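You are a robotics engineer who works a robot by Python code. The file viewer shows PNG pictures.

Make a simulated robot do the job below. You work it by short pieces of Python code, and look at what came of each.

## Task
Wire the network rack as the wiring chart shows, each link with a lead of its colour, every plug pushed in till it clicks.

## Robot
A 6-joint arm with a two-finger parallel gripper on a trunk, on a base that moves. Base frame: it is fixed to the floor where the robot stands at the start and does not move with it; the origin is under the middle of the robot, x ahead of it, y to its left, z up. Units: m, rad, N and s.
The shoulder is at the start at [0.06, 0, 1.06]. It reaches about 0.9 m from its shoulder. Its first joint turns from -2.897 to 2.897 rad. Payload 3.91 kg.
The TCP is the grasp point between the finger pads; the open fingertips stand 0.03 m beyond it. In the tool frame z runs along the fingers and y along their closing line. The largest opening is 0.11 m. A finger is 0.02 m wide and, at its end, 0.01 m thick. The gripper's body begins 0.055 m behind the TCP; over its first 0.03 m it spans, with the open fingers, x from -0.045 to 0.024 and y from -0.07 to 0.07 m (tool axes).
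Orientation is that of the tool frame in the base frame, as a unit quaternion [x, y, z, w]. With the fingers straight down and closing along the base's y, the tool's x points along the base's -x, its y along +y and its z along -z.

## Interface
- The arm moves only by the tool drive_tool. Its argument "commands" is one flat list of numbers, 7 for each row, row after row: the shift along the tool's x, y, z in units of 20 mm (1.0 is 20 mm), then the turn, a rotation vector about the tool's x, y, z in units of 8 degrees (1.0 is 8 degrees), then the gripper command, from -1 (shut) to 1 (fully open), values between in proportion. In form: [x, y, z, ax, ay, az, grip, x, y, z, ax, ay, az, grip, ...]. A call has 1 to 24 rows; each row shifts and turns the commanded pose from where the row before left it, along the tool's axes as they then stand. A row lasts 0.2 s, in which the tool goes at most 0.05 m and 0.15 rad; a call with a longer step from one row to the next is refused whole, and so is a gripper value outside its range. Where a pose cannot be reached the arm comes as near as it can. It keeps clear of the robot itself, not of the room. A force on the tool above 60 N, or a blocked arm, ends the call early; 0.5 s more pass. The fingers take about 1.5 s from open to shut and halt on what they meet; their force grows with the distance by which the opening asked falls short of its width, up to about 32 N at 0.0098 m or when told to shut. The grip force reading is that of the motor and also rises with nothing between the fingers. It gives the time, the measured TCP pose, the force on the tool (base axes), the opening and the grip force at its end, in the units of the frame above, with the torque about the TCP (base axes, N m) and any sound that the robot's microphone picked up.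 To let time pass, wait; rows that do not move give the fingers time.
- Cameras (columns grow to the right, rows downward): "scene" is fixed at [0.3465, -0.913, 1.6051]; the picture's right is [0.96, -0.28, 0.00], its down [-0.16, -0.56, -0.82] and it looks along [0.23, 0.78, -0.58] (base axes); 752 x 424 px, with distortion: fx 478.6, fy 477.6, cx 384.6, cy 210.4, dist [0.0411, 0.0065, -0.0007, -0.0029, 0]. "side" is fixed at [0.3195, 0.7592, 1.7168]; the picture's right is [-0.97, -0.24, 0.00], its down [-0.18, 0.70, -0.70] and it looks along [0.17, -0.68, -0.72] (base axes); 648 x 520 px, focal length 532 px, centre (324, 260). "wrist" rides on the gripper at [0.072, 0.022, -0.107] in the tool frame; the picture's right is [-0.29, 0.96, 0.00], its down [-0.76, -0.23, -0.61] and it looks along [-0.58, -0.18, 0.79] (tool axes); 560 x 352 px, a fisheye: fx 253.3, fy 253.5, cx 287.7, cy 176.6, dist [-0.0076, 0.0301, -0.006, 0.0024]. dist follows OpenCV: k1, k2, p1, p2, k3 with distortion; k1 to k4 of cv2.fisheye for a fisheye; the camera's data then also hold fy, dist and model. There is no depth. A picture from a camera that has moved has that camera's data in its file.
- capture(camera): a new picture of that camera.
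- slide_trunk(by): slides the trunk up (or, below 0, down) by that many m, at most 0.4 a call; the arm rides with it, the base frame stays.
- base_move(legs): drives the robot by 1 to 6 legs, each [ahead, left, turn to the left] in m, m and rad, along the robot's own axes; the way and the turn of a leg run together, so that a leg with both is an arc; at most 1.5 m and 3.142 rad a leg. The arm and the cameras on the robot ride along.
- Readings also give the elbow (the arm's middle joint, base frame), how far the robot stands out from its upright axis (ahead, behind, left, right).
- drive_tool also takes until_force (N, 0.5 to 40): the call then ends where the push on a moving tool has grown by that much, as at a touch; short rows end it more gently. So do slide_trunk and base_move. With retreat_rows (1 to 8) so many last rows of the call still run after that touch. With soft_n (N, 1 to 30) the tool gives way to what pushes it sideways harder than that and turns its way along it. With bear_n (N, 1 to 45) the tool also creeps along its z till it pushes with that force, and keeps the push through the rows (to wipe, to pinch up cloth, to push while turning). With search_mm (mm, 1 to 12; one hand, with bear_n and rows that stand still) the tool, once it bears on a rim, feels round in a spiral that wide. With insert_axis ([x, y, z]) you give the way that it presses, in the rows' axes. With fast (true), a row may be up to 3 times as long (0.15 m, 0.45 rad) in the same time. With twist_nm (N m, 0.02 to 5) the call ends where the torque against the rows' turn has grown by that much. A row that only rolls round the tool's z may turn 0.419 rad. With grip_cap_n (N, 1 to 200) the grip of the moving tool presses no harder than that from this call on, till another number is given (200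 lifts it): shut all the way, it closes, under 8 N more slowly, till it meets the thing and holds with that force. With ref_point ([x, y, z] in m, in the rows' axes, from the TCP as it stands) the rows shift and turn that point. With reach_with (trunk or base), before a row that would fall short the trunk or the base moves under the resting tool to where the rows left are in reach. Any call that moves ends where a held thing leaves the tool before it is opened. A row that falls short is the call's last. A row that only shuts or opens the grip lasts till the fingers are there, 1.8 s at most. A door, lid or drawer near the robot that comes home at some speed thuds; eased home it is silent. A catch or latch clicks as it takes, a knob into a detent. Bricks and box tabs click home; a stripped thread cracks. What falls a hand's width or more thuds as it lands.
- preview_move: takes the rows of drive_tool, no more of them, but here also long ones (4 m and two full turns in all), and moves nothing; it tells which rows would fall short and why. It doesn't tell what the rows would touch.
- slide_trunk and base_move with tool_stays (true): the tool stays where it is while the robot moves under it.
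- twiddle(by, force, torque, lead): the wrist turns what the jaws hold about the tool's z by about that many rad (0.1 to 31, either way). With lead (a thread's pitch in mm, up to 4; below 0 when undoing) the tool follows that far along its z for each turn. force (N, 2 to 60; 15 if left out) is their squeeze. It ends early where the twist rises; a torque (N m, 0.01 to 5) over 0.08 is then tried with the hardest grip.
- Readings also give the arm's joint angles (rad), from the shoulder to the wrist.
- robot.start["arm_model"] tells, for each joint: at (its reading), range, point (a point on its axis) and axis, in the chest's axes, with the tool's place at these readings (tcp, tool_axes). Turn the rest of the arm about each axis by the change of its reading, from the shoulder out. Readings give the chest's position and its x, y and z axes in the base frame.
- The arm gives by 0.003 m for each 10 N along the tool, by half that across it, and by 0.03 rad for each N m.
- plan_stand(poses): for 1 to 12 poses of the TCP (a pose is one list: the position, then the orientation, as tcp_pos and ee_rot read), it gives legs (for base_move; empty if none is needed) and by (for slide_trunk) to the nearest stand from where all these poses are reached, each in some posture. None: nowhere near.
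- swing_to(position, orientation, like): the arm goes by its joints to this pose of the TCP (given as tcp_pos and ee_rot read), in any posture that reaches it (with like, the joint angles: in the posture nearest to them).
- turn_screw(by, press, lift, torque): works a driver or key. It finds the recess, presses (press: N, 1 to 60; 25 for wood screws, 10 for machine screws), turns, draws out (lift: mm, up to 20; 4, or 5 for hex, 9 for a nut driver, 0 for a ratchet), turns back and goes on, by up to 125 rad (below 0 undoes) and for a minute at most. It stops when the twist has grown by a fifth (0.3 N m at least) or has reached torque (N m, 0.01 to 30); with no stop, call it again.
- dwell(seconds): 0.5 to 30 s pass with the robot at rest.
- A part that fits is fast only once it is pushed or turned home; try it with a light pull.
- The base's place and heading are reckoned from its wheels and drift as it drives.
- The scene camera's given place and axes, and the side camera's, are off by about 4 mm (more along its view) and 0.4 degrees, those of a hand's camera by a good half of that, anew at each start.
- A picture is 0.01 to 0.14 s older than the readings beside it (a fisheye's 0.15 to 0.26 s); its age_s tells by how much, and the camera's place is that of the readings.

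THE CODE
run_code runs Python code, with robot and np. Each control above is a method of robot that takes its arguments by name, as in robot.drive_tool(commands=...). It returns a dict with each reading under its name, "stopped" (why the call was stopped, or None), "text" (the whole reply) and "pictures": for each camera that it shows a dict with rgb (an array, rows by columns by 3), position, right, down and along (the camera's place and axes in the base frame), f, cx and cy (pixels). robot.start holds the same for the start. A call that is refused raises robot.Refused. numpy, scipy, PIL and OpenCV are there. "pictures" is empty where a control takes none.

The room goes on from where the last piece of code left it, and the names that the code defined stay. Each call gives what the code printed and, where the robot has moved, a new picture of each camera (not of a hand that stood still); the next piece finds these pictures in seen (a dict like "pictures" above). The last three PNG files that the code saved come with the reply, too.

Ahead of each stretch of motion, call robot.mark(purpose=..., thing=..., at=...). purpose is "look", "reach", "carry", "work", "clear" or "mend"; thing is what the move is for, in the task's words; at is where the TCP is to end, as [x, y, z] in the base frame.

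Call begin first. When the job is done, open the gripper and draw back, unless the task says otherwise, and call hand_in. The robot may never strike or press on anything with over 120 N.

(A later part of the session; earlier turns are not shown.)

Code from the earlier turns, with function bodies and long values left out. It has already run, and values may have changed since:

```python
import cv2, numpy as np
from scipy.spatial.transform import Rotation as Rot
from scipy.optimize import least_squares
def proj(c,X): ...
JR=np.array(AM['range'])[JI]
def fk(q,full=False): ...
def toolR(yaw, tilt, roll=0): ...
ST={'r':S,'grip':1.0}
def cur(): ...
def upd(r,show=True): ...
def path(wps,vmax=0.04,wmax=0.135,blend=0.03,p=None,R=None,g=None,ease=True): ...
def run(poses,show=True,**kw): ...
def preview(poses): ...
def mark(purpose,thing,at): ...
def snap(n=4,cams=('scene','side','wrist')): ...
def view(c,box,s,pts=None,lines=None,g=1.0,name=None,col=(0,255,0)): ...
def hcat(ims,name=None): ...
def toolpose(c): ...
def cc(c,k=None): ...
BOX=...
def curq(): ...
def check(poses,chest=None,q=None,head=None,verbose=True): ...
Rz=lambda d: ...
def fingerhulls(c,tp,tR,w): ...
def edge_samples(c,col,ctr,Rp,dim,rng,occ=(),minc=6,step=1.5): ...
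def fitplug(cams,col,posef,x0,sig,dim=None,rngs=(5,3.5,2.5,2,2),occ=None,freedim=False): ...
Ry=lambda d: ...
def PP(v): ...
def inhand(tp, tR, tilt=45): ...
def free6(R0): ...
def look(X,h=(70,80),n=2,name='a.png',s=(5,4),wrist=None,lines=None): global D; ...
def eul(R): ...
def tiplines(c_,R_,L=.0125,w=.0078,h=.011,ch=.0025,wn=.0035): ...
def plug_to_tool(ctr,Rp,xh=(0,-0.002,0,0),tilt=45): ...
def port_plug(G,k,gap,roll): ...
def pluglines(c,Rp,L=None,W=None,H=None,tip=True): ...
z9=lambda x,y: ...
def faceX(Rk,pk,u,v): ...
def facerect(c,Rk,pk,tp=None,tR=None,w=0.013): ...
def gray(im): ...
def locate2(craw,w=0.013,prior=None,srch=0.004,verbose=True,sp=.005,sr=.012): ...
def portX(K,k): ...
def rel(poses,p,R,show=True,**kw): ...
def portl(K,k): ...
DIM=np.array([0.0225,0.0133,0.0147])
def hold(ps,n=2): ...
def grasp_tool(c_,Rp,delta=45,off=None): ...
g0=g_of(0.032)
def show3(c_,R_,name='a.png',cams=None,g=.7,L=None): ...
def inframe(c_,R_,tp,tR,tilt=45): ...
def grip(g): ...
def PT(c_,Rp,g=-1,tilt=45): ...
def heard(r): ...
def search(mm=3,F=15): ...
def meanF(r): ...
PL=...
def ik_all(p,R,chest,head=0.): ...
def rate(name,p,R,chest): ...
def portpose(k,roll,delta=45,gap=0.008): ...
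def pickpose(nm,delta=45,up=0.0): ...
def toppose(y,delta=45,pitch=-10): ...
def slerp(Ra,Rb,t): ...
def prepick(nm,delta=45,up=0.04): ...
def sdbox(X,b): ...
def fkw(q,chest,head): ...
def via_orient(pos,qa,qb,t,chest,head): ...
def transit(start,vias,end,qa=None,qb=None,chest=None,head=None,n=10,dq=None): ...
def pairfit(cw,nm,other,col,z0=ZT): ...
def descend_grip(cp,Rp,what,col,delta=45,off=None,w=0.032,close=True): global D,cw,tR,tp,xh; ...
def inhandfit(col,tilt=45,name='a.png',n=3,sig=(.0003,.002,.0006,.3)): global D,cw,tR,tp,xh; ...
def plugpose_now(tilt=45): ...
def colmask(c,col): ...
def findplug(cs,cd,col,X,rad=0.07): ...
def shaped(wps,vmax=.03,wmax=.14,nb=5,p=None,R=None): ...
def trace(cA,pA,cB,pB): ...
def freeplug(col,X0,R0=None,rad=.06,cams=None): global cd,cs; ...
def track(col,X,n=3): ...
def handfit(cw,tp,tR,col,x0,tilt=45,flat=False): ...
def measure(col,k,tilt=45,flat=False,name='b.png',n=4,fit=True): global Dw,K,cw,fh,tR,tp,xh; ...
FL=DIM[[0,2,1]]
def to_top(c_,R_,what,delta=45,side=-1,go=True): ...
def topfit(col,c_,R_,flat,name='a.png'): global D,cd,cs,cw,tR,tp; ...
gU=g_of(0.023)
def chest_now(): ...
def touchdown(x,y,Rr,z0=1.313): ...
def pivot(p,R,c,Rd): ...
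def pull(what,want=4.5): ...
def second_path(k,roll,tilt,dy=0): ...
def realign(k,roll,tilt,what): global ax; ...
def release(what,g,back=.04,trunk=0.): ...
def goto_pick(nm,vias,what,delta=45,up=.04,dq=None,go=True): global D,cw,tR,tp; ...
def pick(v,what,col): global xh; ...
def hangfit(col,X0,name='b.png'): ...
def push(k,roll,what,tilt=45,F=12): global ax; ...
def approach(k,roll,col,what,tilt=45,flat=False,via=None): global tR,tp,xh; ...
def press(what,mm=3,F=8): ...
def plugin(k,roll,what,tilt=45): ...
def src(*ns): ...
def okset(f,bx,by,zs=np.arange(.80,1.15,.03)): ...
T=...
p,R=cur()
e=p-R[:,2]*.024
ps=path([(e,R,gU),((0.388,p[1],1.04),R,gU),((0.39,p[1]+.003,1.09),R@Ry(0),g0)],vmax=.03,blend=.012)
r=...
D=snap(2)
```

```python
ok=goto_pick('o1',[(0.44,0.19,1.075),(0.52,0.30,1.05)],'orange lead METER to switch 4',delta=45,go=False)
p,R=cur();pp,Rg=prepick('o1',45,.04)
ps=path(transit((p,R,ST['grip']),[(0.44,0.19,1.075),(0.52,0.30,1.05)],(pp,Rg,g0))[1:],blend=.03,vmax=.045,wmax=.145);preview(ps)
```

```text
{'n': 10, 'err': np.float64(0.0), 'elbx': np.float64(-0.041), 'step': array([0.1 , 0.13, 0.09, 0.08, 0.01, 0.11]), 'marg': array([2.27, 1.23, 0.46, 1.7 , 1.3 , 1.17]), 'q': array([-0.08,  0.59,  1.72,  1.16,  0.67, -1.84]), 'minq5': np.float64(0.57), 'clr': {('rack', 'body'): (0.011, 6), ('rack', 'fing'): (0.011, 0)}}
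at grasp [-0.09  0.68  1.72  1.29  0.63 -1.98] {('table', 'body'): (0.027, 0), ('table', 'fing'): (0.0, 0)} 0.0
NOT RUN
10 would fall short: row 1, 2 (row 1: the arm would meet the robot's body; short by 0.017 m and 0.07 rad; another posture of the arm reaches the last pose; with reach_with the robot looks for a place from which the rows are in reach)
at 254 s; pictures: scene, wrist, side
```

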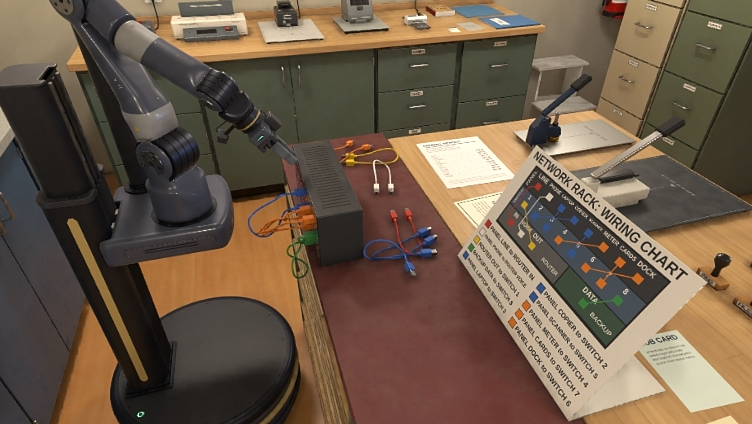

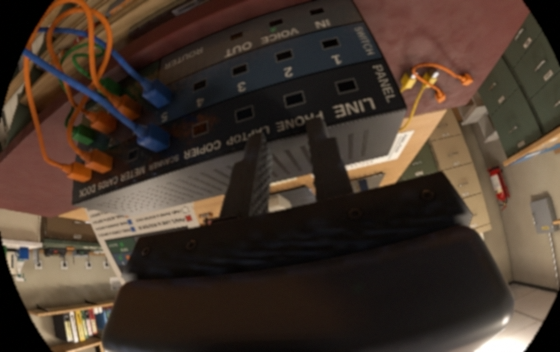

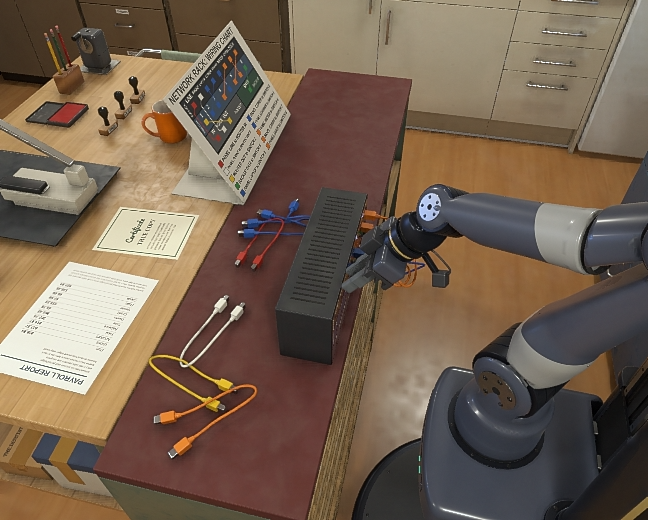

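```python
p,R=cur();print(fk(curq(),True)[2][2])
pp,Rg=prepick('o1',45,.04)
Rs=toolR(0,27)
wps=[((0.428,0.158,1.066),Rs,g0),((0.475,0.21,1.075),toolR(8,26),g0),((0.53,0.30,1.055),toolR(28,33),g0),((0.585,0.39,1.0),toolR(50,42),g0),(pp,Rg,g0)]
ps=path(wps,blend=.025,vmax=.042,wmax=.14);o=check(ps);preview(ps);print([fk(q,True)[2][2].round(3) for q in o['Q'][:4]])
```

```text
[-0.0251  0.0635  0.3496]
{'n': 12, 'err': np.float64(0.0), 'elbx': np.float64(-0.027), 'step': array([0.13, 0.13, 0.1 , 0.17, 0.09, 0.23]), 'marg': array([2.29, 1.26, 0.51, 1.7 , 1.14, 1.17]), 'q': array([-0.08,  0.59,  1.72,  1.16,  0.67, -1.84]), 'minq5': np.float64(0.51), 'clr': {('rack', 'fing'): (0.012, 0)}}
12 every row is in reach
[array([-0.025,  0.063,  0.35 ]), array([-0.027,  0.055,  0.351]), array([-0.021,  0.037,  0.354]), array([-0.008,  0.021,  0.358])]
at 254 s; pictures: scene, wrist, side
```

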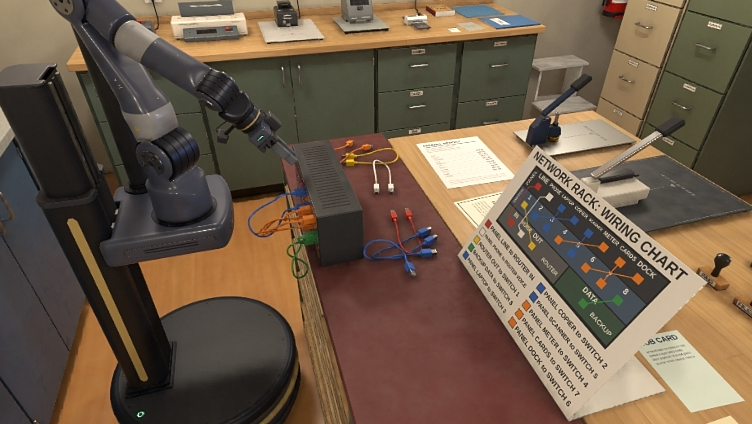

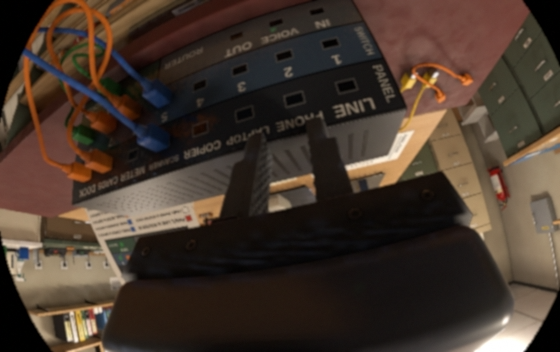

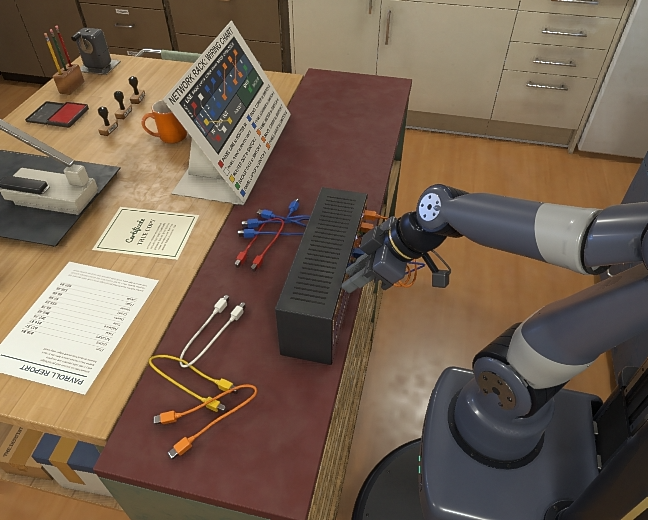

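```python
mark('reach','orange lead METER to switch 4',pickpose('o1')[0])
r=run(hold(ps,3))
D=snap(4);cs,cd,cw=cc(D['scene']),cc(D['side']),cc(D['wrist']);tp,tR=toolpose(D['wrist'])
def tablefit(col,X,yaw,dim,name='a.png',sz=.0007,srp=.04,rngs=(9,6,4,3,2,2),cams=None):
    f6=free6(Rz(yaw));x,o=fitplug(cams or [cw],col,f6,[*X,0,0,0],[.004,.004,sz,srp,srp,.1],dim=dim,rngs=rngs);c_,R_=f6(x)
    print('fit',c_,eul(R_),'shift',c_-np.array(X),round(o['med'],2),o['n']);show3(c_,R_,name,L=pluglines(c_,R_,*dim,tip=False));return c_,R_
c_,R_=tablefit('orange',(*PL['o1'][0],0.8877),PL['o1'][1],FL)
c2,R2=tablefit('orange',(*PL['o1'][0],0.8877),PL['o1'][1],FL,name='b.png',sz=.003,srp=.1,cams=[cw,cs,cd])
```

```text
t 257.5 p [0.6173 0.4168 0.9481] F [-0.9, -0.9, -0.6] w 0.0318 gf 0.0 q [-0.08, 0.583, 0.0, 1.728, 1.176, 0.667, -1.845] | stop: None ['mean force: [-0.18, 0.15, -0.11]', "joints allow a turn about the tool's z of: [4.712, -1.047]"]
fit [0.6266 0.4357 0.8962] [48.6 15.1 -3.1] shift [-0.007  -0.0032  0.0085] 0.17 [50]
fit [0.6307 0.4403 0.8948] [46.4 21.9 -3.1] shift [-0.003   0.0014  0.0071] 0.34 [50, 9, 28]
at 258 s; pictures: scene, wrist, side, a.png, b.png
```

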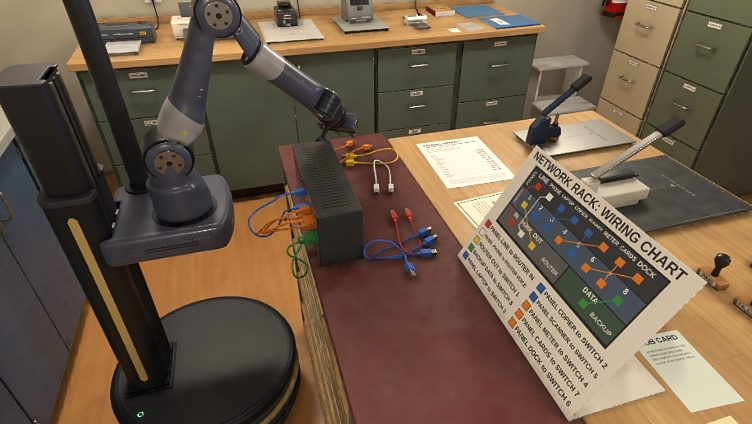

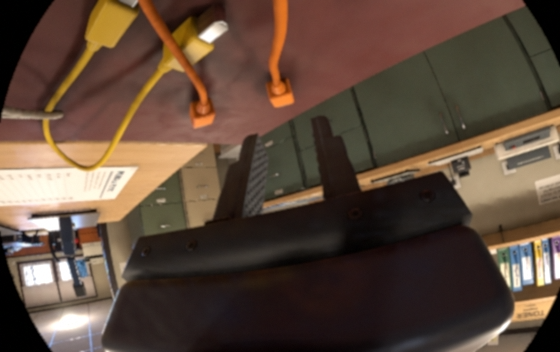

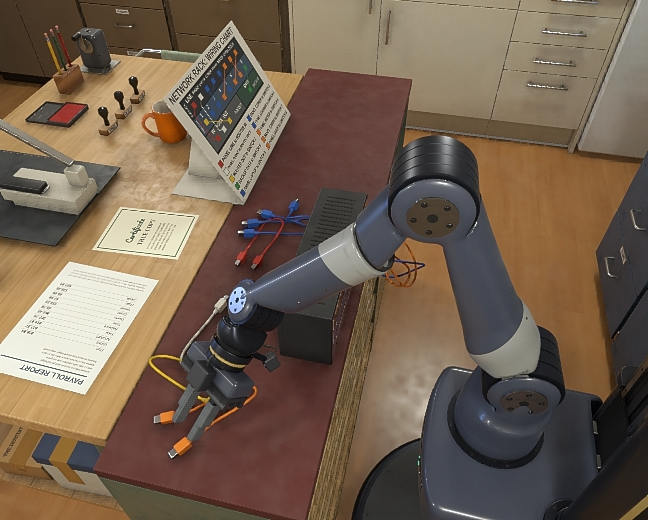

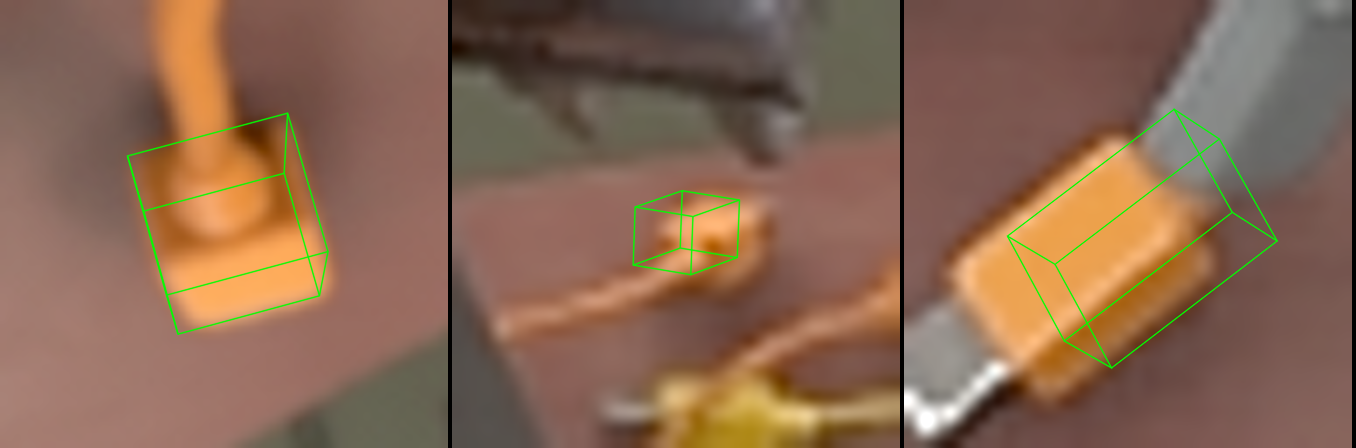

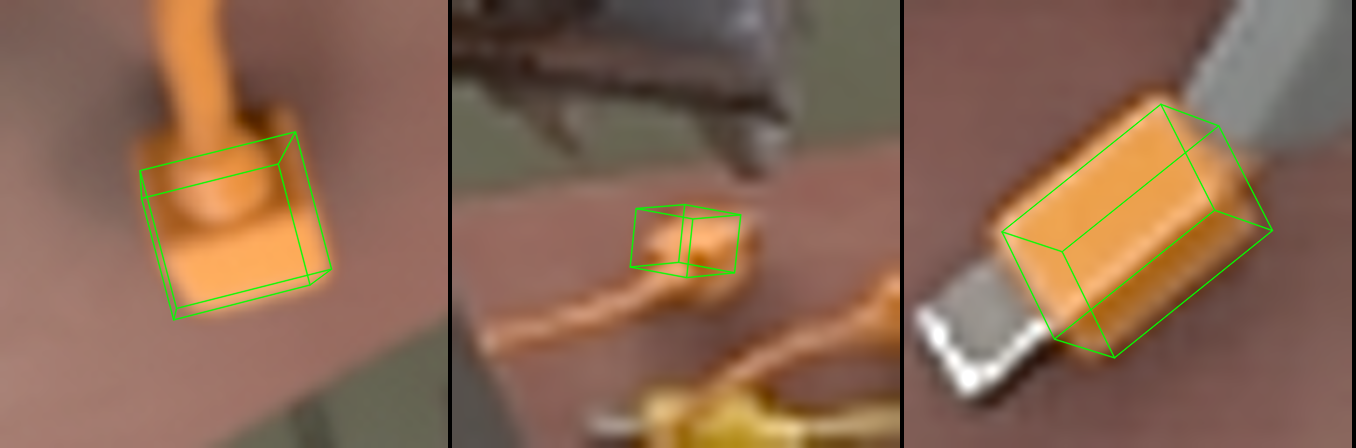

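```python
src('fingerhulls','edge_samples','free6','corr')
ims=[]
for c in(cs,cd):
    u=proj(c,tp+tR[:,2]*.02)[0];h=32;s=8;im=view(c,(u[0]-h,u[1]-h,u[0]+h,u[1]+h),s,g=.7);x0,y0=int(u[0]-h),int(u[1]-h)
    for s_,hl in fingerhulls(c,tp,tR,.032): cv2.polylines(im,[np.round((hl.reshape(-1,2)-[x0,y0]+.5)*s-.5).astype(np.int32)],True,(0,255,0),1)
    ims.append(im)
hcat(ims,'a.png')
def biasfit(cw,col,X,R0,dim,sig=(.005,.005,.003),rngs=(8,6,4,3,2,2),occ=()):
    x=np.zeros(4)
    for rng in rngs:
        e=[np.array(z) for z in zip(*edge_samples(cw,col,X+x[:3],R0,dim,rng,occ))]
        def f(v): return np.r_[(((proj(cw,e[0]*dim@R0.T+X+v[:3])-e[1])*e[2]).sum(1)+v[3])/.5,v[:3]/sig,(v[3]-.4)/.3]
        s=least_squares(f,x,loss='cauchy',f_scale=max(1,rng/2),x_scale=[.001]*3+[1]);x=s.x
    print('biasfit',X+x[:3],'shift',x[:3],'bias',round(x[3],2),'med',round(np.median(abs(s.fun))*.5,2),len(e[0]));return X+x[:3]
X1=biasfit(cw,'orange',np.array([.6337,.4389,.8895]),Rz(58.4),FL)
show3(X1,Rz(58.4),'b.png',L=pluglines(X1,Rz(58.4),*FL,tip=False))
```

```text
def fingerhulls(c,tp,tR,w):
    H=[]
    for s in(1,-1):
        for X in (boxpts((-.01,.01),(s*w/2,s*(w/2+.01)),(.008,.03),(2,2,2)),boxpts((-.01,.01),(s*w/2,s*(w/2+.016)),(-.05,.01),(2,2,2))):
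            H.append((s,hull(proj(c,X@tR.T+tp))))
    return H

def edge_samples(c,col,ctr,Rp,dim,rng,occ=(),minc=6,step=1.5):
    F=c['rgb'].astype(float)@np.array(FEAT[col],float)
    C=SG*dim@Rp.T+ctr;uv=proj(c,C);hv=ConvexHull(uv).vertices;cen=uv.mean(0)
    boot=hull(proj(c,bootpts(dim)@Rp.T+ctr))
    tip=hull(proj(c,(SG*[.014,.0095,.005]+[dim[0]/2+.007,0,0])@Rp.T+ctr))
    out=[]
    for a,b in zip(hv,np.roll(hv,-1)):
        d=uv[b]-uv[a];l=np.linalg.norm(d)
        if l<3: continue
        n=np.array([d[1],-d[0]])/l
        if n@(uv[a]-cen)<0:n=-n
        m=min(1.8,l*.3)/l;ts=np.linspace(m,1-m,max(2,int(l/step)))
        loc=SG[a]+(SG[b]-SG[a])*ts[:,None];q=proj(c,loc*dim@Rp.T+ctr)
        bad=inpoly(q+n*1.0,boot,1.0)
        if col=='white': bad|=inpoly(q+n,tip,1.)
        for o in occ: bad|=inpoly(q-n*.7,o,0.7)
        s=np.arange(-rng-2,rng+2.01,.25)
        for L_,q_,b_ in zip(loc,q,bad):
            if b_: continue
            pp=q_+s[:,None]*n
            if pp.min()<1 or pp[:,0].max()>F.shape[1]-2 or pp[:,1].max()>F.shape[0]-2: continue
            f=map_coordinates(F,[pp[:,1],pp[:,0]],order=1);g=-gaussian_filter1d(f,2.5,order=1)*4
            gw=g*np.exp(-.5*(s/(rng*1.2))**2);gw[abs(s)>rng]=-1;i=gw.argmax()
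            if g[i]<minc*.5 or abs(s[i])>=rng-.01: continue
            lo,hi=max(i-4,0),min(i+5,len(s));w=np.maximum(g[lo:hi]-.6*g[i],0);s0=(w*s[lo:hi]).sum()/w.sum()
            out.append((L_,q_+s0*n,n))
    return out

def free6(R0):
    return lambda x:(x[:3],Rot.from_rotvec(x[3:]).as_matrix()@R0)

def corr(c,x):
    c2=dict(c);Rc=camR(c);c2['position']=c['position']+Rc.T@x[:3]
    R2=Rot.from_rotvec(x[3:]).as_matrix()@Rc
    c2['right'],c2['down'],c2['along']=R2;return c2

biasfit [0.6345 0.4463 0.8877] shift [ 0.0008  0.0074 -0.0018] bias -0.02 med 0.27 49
at 258 s; pictures: a.png, b.png
```

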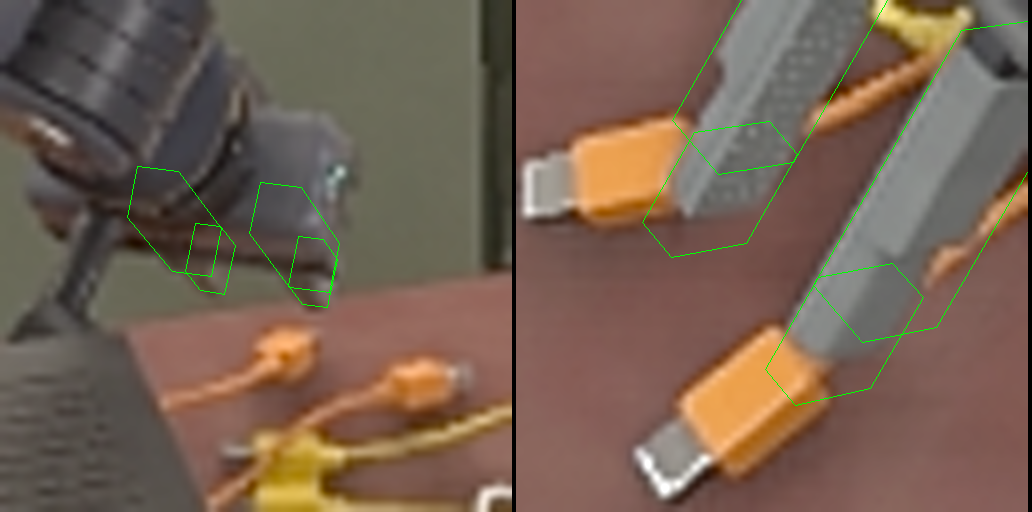

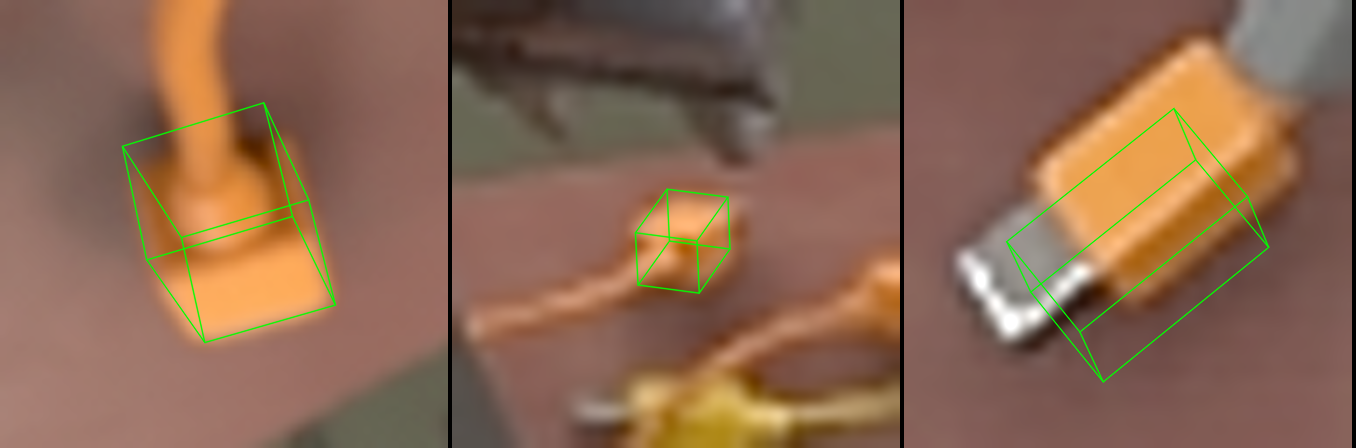

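```python
ims=[]
for dim,nm in((FL,'flat'),(DIM,'tall')):
  for sy in(.03,.12):
    f6=free6(Rz(57));x,o=fitplug([cw],'orange',f6,[*X1,0,0,0],[.003,.003,.0007,.01,.01,sy],dim=dim,rngs=(4,3,2,2,2));c_,R_=f6(x);print(nm,sy,c_,eul(R_),round(o['med'],2),o['n'])
    u=proj(cw,c_)[0];ims.append(view(cw,(u[0]-22,u[1]-26,u[0]+22,u[1]+22),7,g=.6,lines=pluglines(c_,R_,*dim,tip=False)))
ims.append(view(cw,(u[0]-22,u[1]-26,u[0]+22,u[1]+22),7,g=.6))
hcat(ims,'a.png')
```

```text
flat 0.03 [0.6306 0.4417 0.8907] [55.4  2.   2.9] 0.06 [49]
flat 0.12 [0.6299 0.4408 0.8912] [55.   1.8  2.6] 0.05 [48]
tall 0.03 [0.6216 0.4307 0.8965] [55.1  1.9  2.6] 0.05 [49]
tall 0.12 [0.6204 0.4293 0.8973] [54.6  1.6  2.1] 0.04 [50]
at 258 s; pictures: a.png
```

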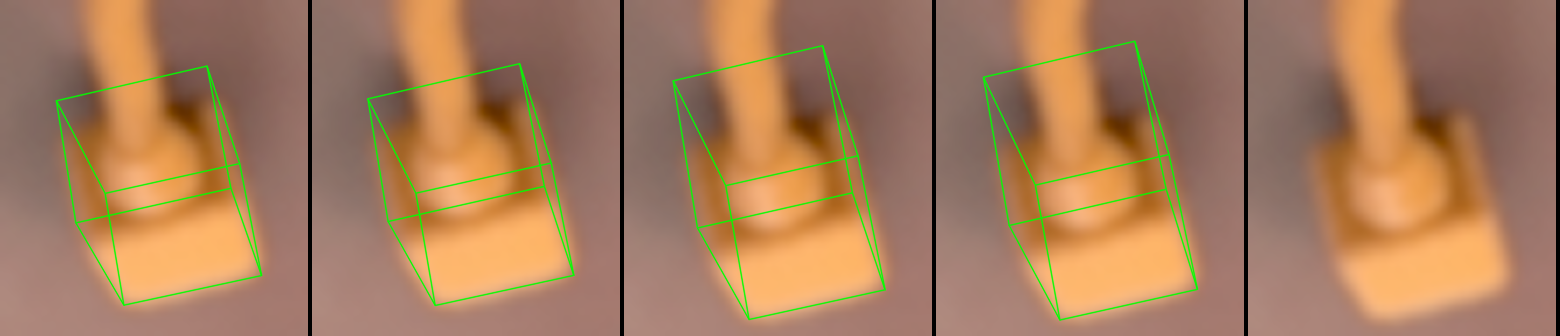

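```python
def shifted(c,d): c2=dict(c);c2['position']=c['position']+np.array(d);return c2
def jointfit(col,X,R0,dim,dr0=(.001,.007,0),sdr=.003,sr=(.15,.3,.2),occ=None,rngs=(4,3,2,2,2),sp=.006):
    """X in the fixed cameras' frame; returns pose in the robot's reckoned frame and the drift"""
    x=np.r_[X,0,0,0,dr0];x0=x.copy();sig=np.r_[[sp]*3,sr,sdr,sdr,.0008];cams=[cw,cs,cd]
    occ=occ or [[],[],[]]
    def pose(v,i): return v[:3]+(v[6:] if i==0 else 0),R0@Rot.from_rotvec(v[3:6]).as_matrix()
    for rng in rngs:
        E=[edge_samples(c,col,*pose(x,i),dim,rng if i==0 else min(rng,2.5),occ[i]) for i,c in enumerate(cams)];E=[[np.array(z) for z in zip(*e)] if e else None for e in E]
        def f(v):
            r=[(v-x0)/sig]
            for i,(c,e) in enumerate(zip(cams,E)):
                if e: c_,R_=pose(v,i);r.append((((proj(c,e[0]*dim@R_.T+c_)-e[1])*e[2]).sum(1)+(.4 if i==0 else .2))/.35)
            return np.concatenate(r)
        s=least_squares(f,x,loss='cauchy',f_scale=max(1,rng/2),x_scale=sig);x=s.x
    c_,R_=pose(x,0);print('joint',c_,eul(R_),'drift',x[6:],round(np.median(abs(s.fun[9:]))*.35,2),[len(e[0]) if e else 0 for e in E]);return c_,R_,x[6:]
occ=[[],[h for s_,h in fingerhulls(cs,tp-[.001,.007,0],tR,.032)],[h for s_,h in fingerhulls(cd,tp-[.001,.007,0],tR,.032)]]
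for pit,yw,nm in((0,58,'a.png'),(12,52,'b.png')):
    c_,R_,dr=jointfit('orange',np.array([.6337,.4389,.8913]),Rz(yw)@Ry(pit),FL,occ=occ)
    show3(c_,R_,nm,cams=(cw,shifted(cs,dr),shifted(cd,dr)),L=pluglines(c_,R_,*FL,tip=True))
```

```text
joint [0.6311 0.4424 0.8909] [54.   8.6  0.5] drift [-0.0027  0.0038 -0.0001] 0.16 [50, 10, 29]
joint [0.6305 0.4415 0.893 ] [52.6 17.1 -0.3] drift [-0.0023  0.0028  0.0004] 0.17 [50, 10, 28]
at 258 s; pictures: a.png, b.png
```

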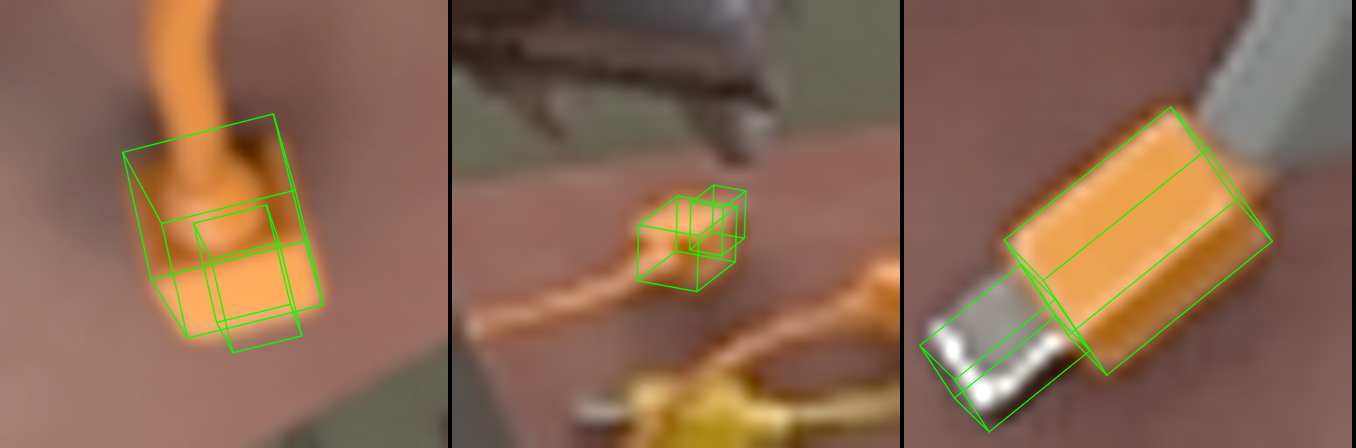

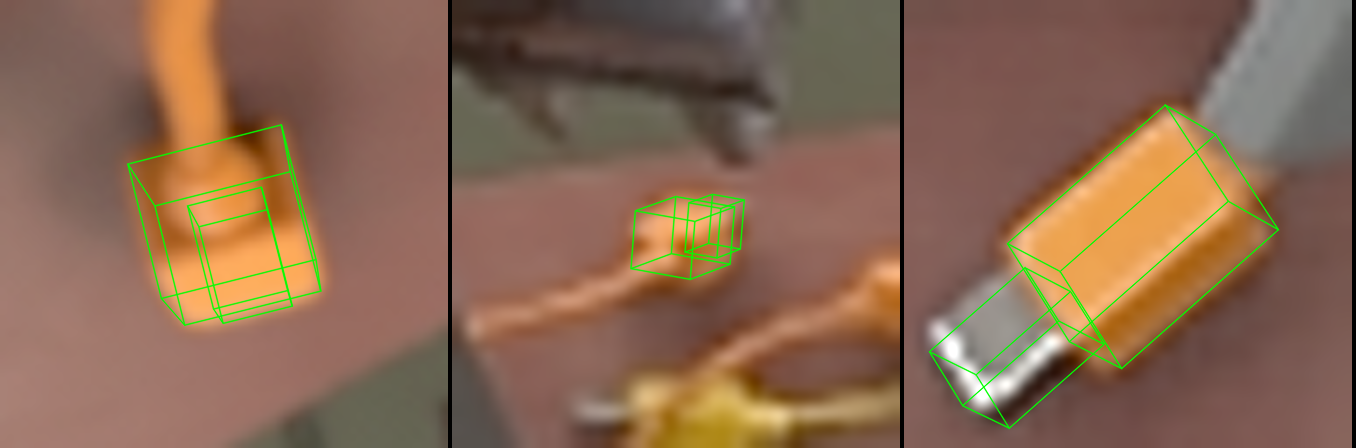

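```python
cw_a=cw;cp=np.array([.6315,.4428,.8900]);Rp=Rz(54.5)@Ry(9)
pg,Rg=grasp_tool(cp,Rp,45)
ps=path([(pg+[0,0,.016],Rg,g0),(pg,Rg,g0)],vmax=.014,blend=.008,p=tp,R=tR);check(ps)
mark('reach','orange lead METER to switch 4',pg);r=rel(hold(ps,3),tp,tR)
D=snap(4);cs,cd,cw=cc(D['scene']),cc(D['side']),cc(D['wrist']);tp,tR=toolpose(D['wrist'])
f6=free6(Rp);x,o=fitplug([cw_a,cw],'orange',f6,[*cp,0,0,0],[.003]*3+[.15]*3,dim=FL+.0004,rngs=(4,3,2,2,2),occ=[[],[h for s_,h in fingerhulls(cw,tp,tR,.032)]]);c_,R_=f6(x);print(c_,eul(R_),o['med'],o['n'])
ims=[]
for c in(cw_a,cw):
    u=proj(c,c_)[0];ims+=[view(c,(u[0]-24,u[1]-26,u[0]+24,u[1]+24),7,g=.6,lines=L) for L in(pluglines(c_,R_,*FL),None)]
hcat(ims,'a.png')
```

```text
{'n': 4, 'err': np.float64(0.0), 'elbx': np.float64(0.237), 'step': array([0.05, 0.02, 0.03, 0.16, 0.05, 0.2 ]), 'marg': array([2.69, 1.42, 0.94, 1.77, 1.38, 1.26]), 'q': array([-0.17,  0.64,  1.68,  0.93,  0.54, -1.53]), 'minq5': np.float64(0.44), 'clr': {('table', 'fing'): (0.004, 3)}}
t 259.0 p [0.6241 0.4254 0.9168] F [-0.1, 0.1, -0.4] w 0.0318 gf 0.1 q [-0.162, 0.641, 0.0, 1.676, 0.922, 0.541, -1.527] | stop: None ['mean force: [-0.14, 0.25, -0.16]', "joints allow a turn about the tool's z of: [4.538, -1.396]"]
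[0.6354 0.4477 0.8862] [55.9  9.3  2.4] 0.255025891861598 [47, 60]
at 259 s; pictures: scene, wrist, side, a.png
```

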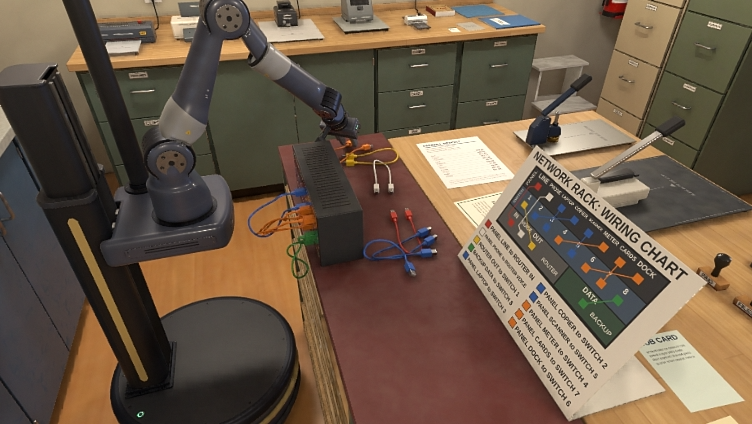

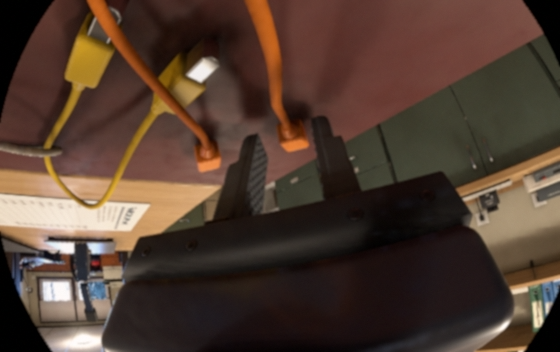

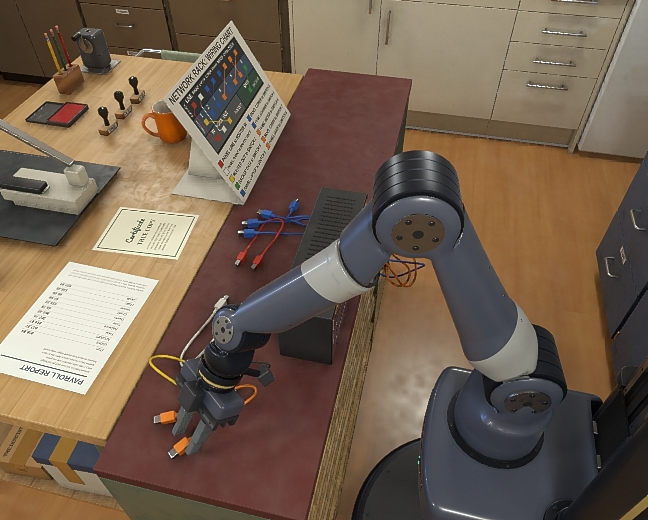

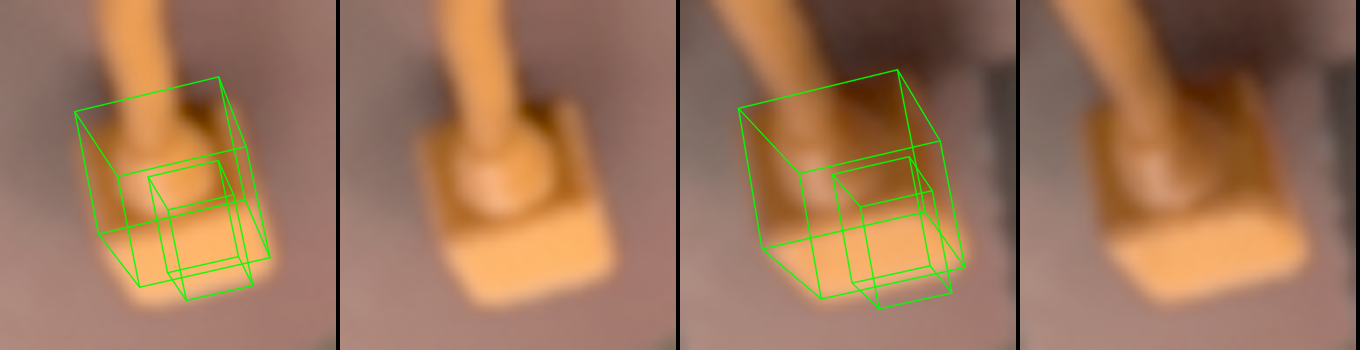

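```python
occw=[h for s_,h in fingerhulls(cw,tp,tR,.032)]
ims=[]
for pit in(0,9,16):
    f6=free6(Rz(55)@Ry(pit));x,o=fitplug([cw],'orange',f6,[*cp,0,0,0],[.003]*3+[.02,.02,.1],dim=FL+.0004,rngs=(4,3,2,2,2),occ=[occw]);c_,R_=f6(x);print(pit,c_,eul(R_),round(o['med'],2),o['n'],'in hand',Rp.T@(c_-cp))
    u=proj(cw,c_)[0];ims.append(view(cw,(u[0]-24,u[1]-26,u[0]+24,u[1]+24),7,g=.5,lines=pluglines(c_,R_,*FL,tip=False)))
hcat(ims,'a.png')
ims=[]
for c in(cs,cd):
    u=proj(c,cp)[0];h=24;s=12;im=view(c,(u[0]-h,u[1]-h,u[0]+h,u[1]+h),s,g=.7)
    ims.append(im)
hcat(ims,'b.png')
```

```text
0 [0.6324 0.4447 0.8883] [53.8 11.9 -0.3] 0.07 [59] in hand [ 0.0023  0.0003 -0.0013]
9 [0.633  0.4453 0.8878] [54.  11.2 -0.1] 0.07 [58] in hand [ 0.0032  0.0002 -0.0017]
16 [0.6312 0.4433 0.8893] [53.2 13.  -0.7] 0.09 [58] in hand [ 0.0004  0.0006 -0.0007]
at 259 s; pictures: a.png, b.png
```

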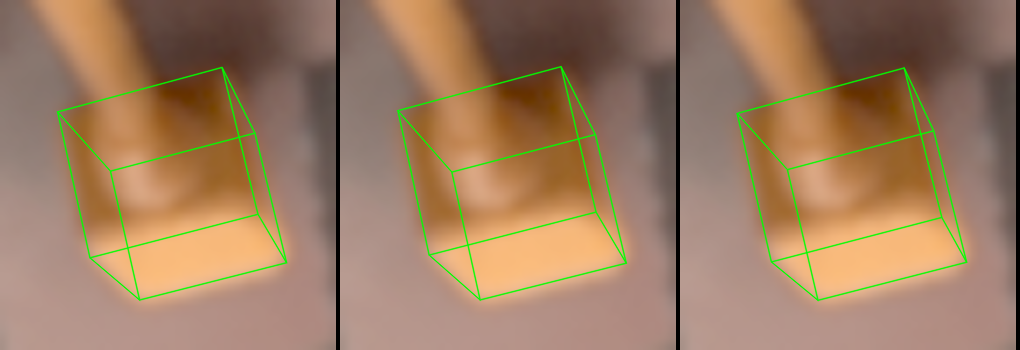

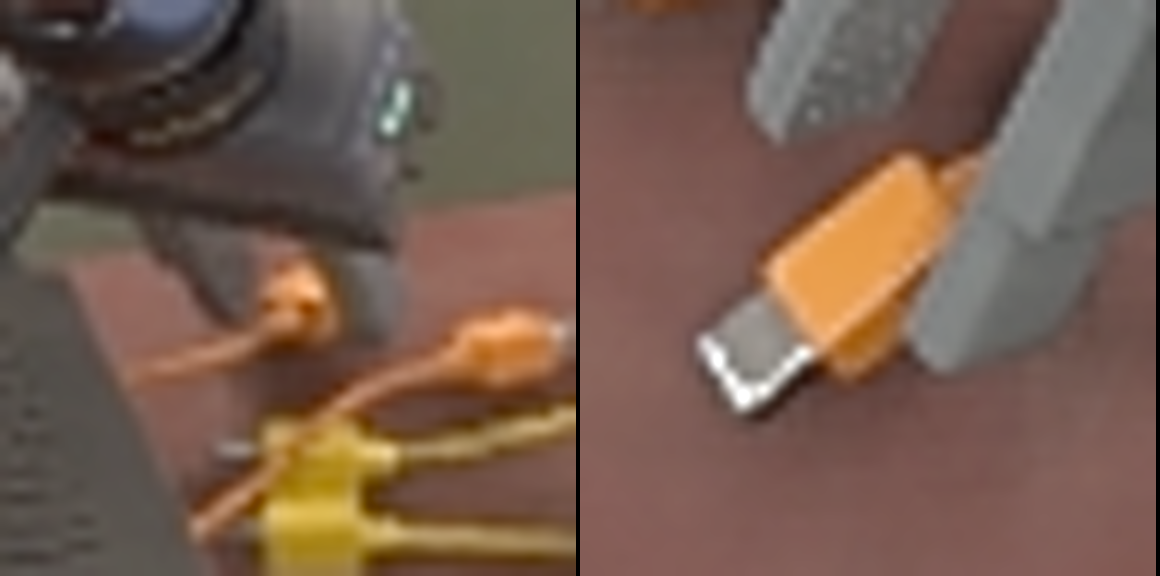

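```python
cp=np.array([.6324,.4446,.8886]);Rp=Rz(54)@Ry(11)
pg,Rg=grasp_tool(cp,Rp,45)
mark('reach','orange lead METER to switch 4',pg);r=rel([(pg,Rg,g0),(pg,Rg,-1)],tp,tR)
r=upd(robot.dwell(seconds=0.6))
xh=np.array([0,-.0015,0,0.]);D=snap(4,('wrist',));cw=cc(D['wrist']);tp,tR=toolpose(D['wrist'])
xh=handfit(cw,tp,tR,'orange',xh,45,True);c_,R_=inhand(tp,tR,45)(xh)
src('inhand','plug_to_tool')
u=proj(cw,c_)[0];hcat([view(cw,(u[0]-30,u[1]-28,u[0]+30,u[1]+26),8,g=.5,lines=L) for L in(pluglines(c_,R_,*FL,tip=False),None)],'a.png')
```

```text
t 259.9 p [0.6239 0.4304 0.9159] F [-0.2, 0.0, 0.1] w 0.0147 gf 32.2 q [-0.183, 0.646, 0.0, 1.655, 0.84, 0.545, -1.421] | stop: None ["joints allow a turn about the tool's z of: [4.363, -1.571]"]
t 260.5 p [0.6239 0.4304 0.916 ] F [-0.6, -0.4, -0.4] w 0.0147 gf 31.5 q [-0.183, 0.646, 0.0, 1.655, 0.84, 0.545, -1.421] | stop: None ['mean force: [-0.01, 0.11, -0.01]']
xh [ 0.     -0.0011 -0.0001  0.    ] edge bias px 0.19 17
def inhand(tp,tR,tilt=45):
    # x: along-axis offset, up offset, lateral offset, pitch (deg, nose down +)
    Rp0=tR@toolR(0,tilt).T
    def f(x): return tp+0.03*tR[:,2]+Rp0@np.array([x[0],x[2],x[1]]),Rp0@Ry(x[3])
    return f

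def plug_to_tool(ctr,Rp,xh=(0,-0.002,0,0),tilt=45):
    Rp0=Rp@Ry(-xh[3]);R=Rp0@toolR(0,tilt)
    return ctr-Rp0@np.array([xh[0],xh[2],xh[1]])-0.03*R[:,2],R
at 261 s; pictures: scene, wrist, side, a.png
```

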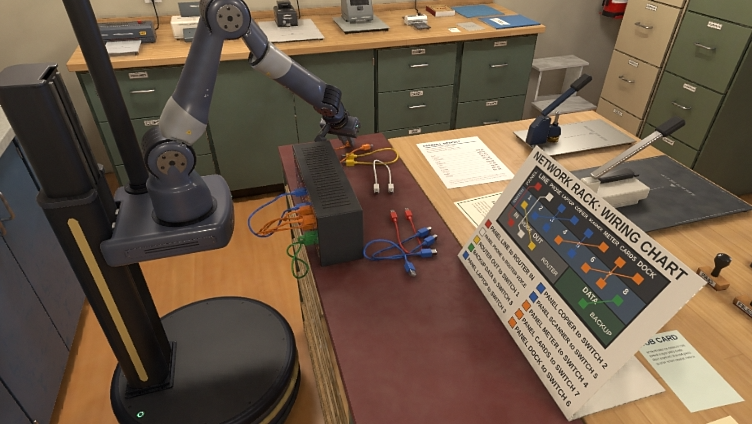

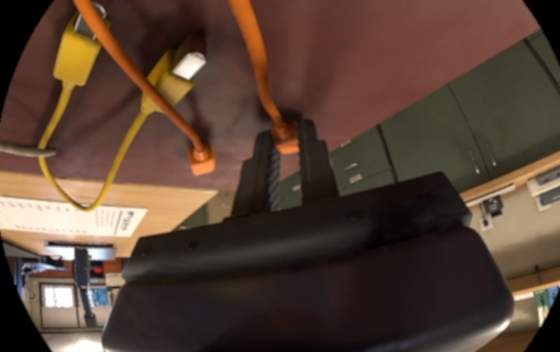

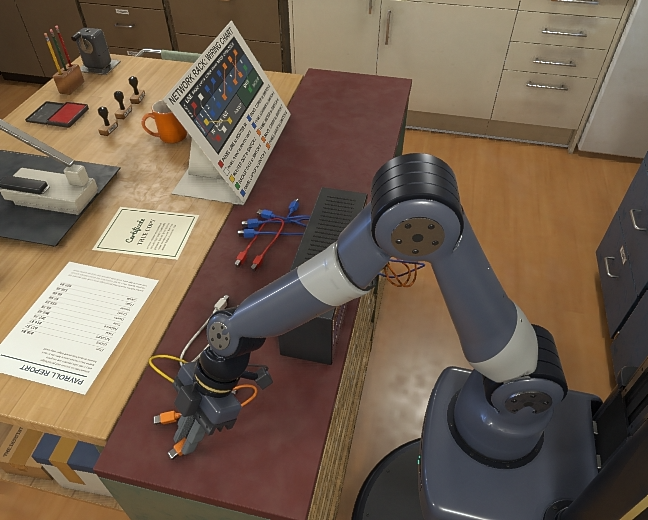

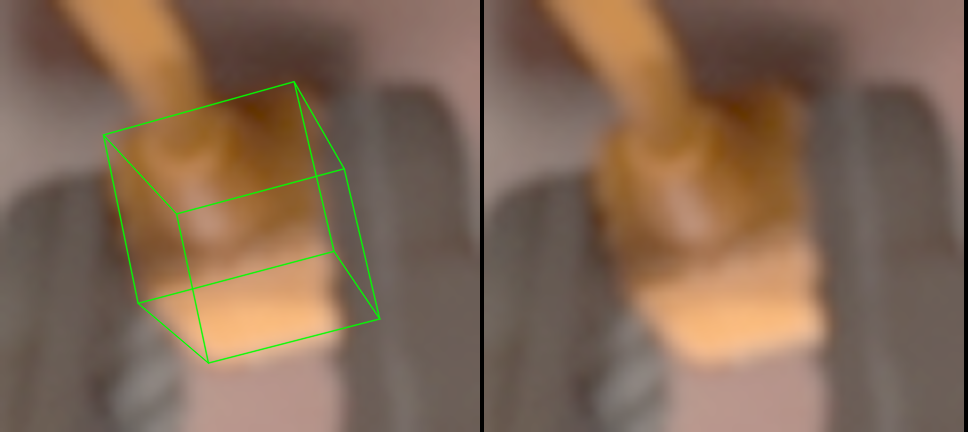

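```python
c0,R0=plugpose_now()
w=[PT(c0+[0,0,.03],Rz(52)@Ry(8)),PT((.675,.435,1.03),Rz(38)@Ry(3)),PT((.708,.42,1.14),Rz(25)),PT((.708,.415,1.21),Rz(20))]
ps=path(w,vmax=.032,wmax=.12,blend=.03);check(ps);preview(ps)
mark('carry','orange lead METER to switch 4',w[-1][0]);r=run(hold(ps,2))
look(np.array([.66,.38,1.0]),h=(80,90),s=(4,3))
```

```text
{'n': 12, 'err': np.float64(0.0), 'elbx': np.float64(0.146), 'step': array([0.01, 0.06, 0.07, 0.1 , 0.08, 0.15]), 'marg': array([2.63, 1.45, 0.99, 2.01, 1.13, 1.59]), 'q': array([-0.23,  0.33,  1.16,  0.1 ,  0.88, -0.15]), 'minq5': np.float64(0.45), 'clr': {('table', 'fing'): (0.02, 0)}}
12 every row is in reach
t 263.5 p [0.6859 0.4111 1.2343] F [0.4, -0.3, -0.4] w 0.0147 gf 32.3 q [-0.237, 0.323, 0.0, 1.154, 0.096, 0.885, -0.14] | stop: None ['mean force: [-0.05, 0.17, -0.2]', "joints allow a turn about the tool's z of: [3.142, -2.793]"]
boxes (280, 27, 440, 207) (68, 262, 268, 487) second starts at 644
at 264 s; pictures: scene, wrist, side, a.png
```

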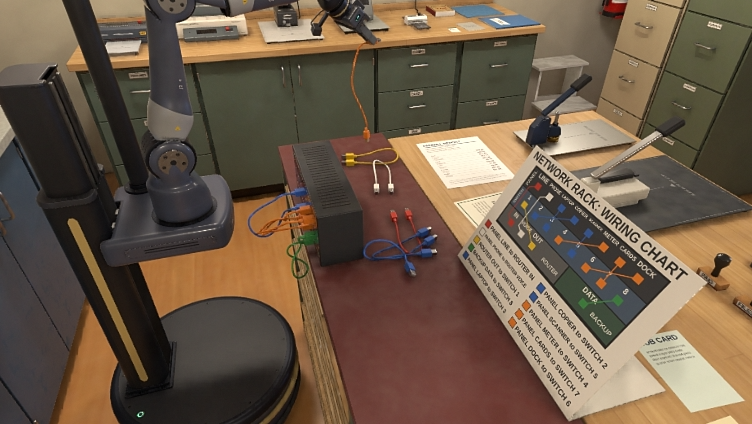

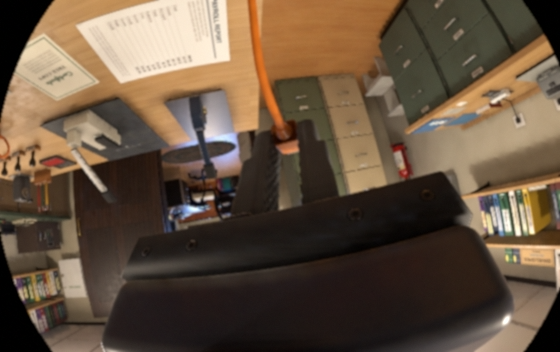

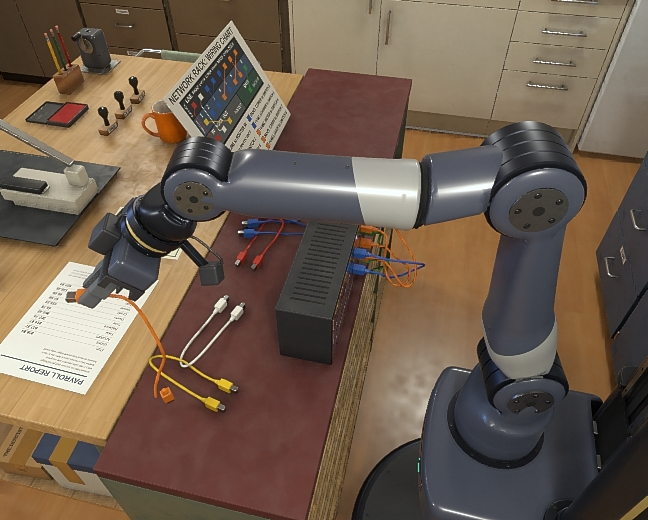

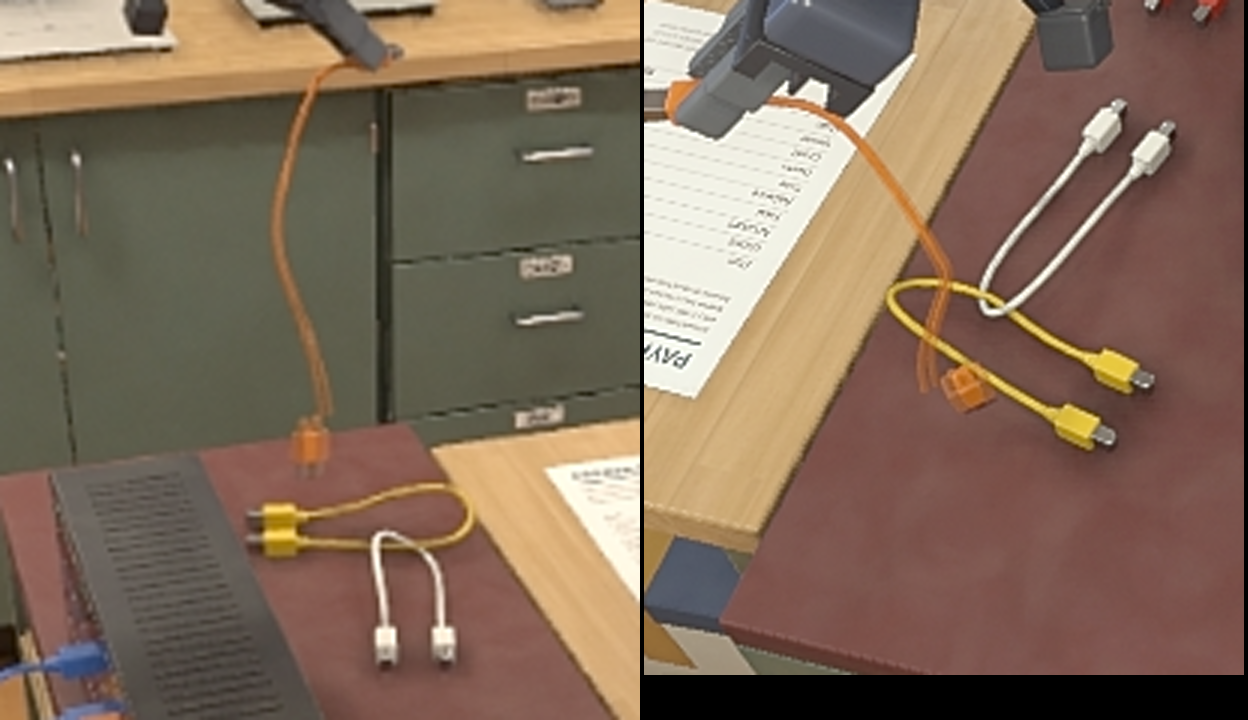

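```python
w=[PT((.685,.37,1.30),Rz(12)),PT((.63,.24,1.345),Rz(3)),PT((.580,.088,1.335),Rz(0))]
ps=shaped(w,vmax=.032);check(ps);preview(ps)
mark('carry','orange lead METER to switch 4',w[-1][0]);r=run(ps)
track('orange',(.525,.085,1.06),3)
hangfit('orange',(.525,.085,1.06))
```

```text
{'n': 17, 'err': np.float64(0.0), 'elbx': np.float64(0.061), 'step': array([0.09, 0.03, 0.03, 0.06, 0.06, 0.08]), 'marg': array([2.31, 1.55, 0.96, 2.47, 0.69, 2.49]), 'q': array([ 0.56,  0.1 ,  1.04,  0.39,  1.32, -0.52]), 'minq5': np.float64(0.8), 'clr': {}}
17 every row is in reach
t 271.6 p [0.5633 0.0878 1.3557] F [-0.2, 0.1, -0.1] w 0.0147 gf 31.7 q [0.56, 0.108, 0.0, 1.035, 0.405, 1.314, -0.522] | stop: None ["joints allow a turn about the tool's z of: [3.491, -2.443]"]
272.1 [0.5247 0.0638 1.0613] [0.9864 1.2538]
272.9 [0.5339 0.0916 1.057 ] [0.6814 0.9154]
273.6 [0.5331 0.088  1.0563] [0.6819 0.9112]
hanging [0.5315 0.086  1.0568] axis [-0.0438 -0.0132 -0.999 ] turn 29.7 0.07 [17, 23, 0]
at 274 s; pictures: scene, wrist, side, b.png
```

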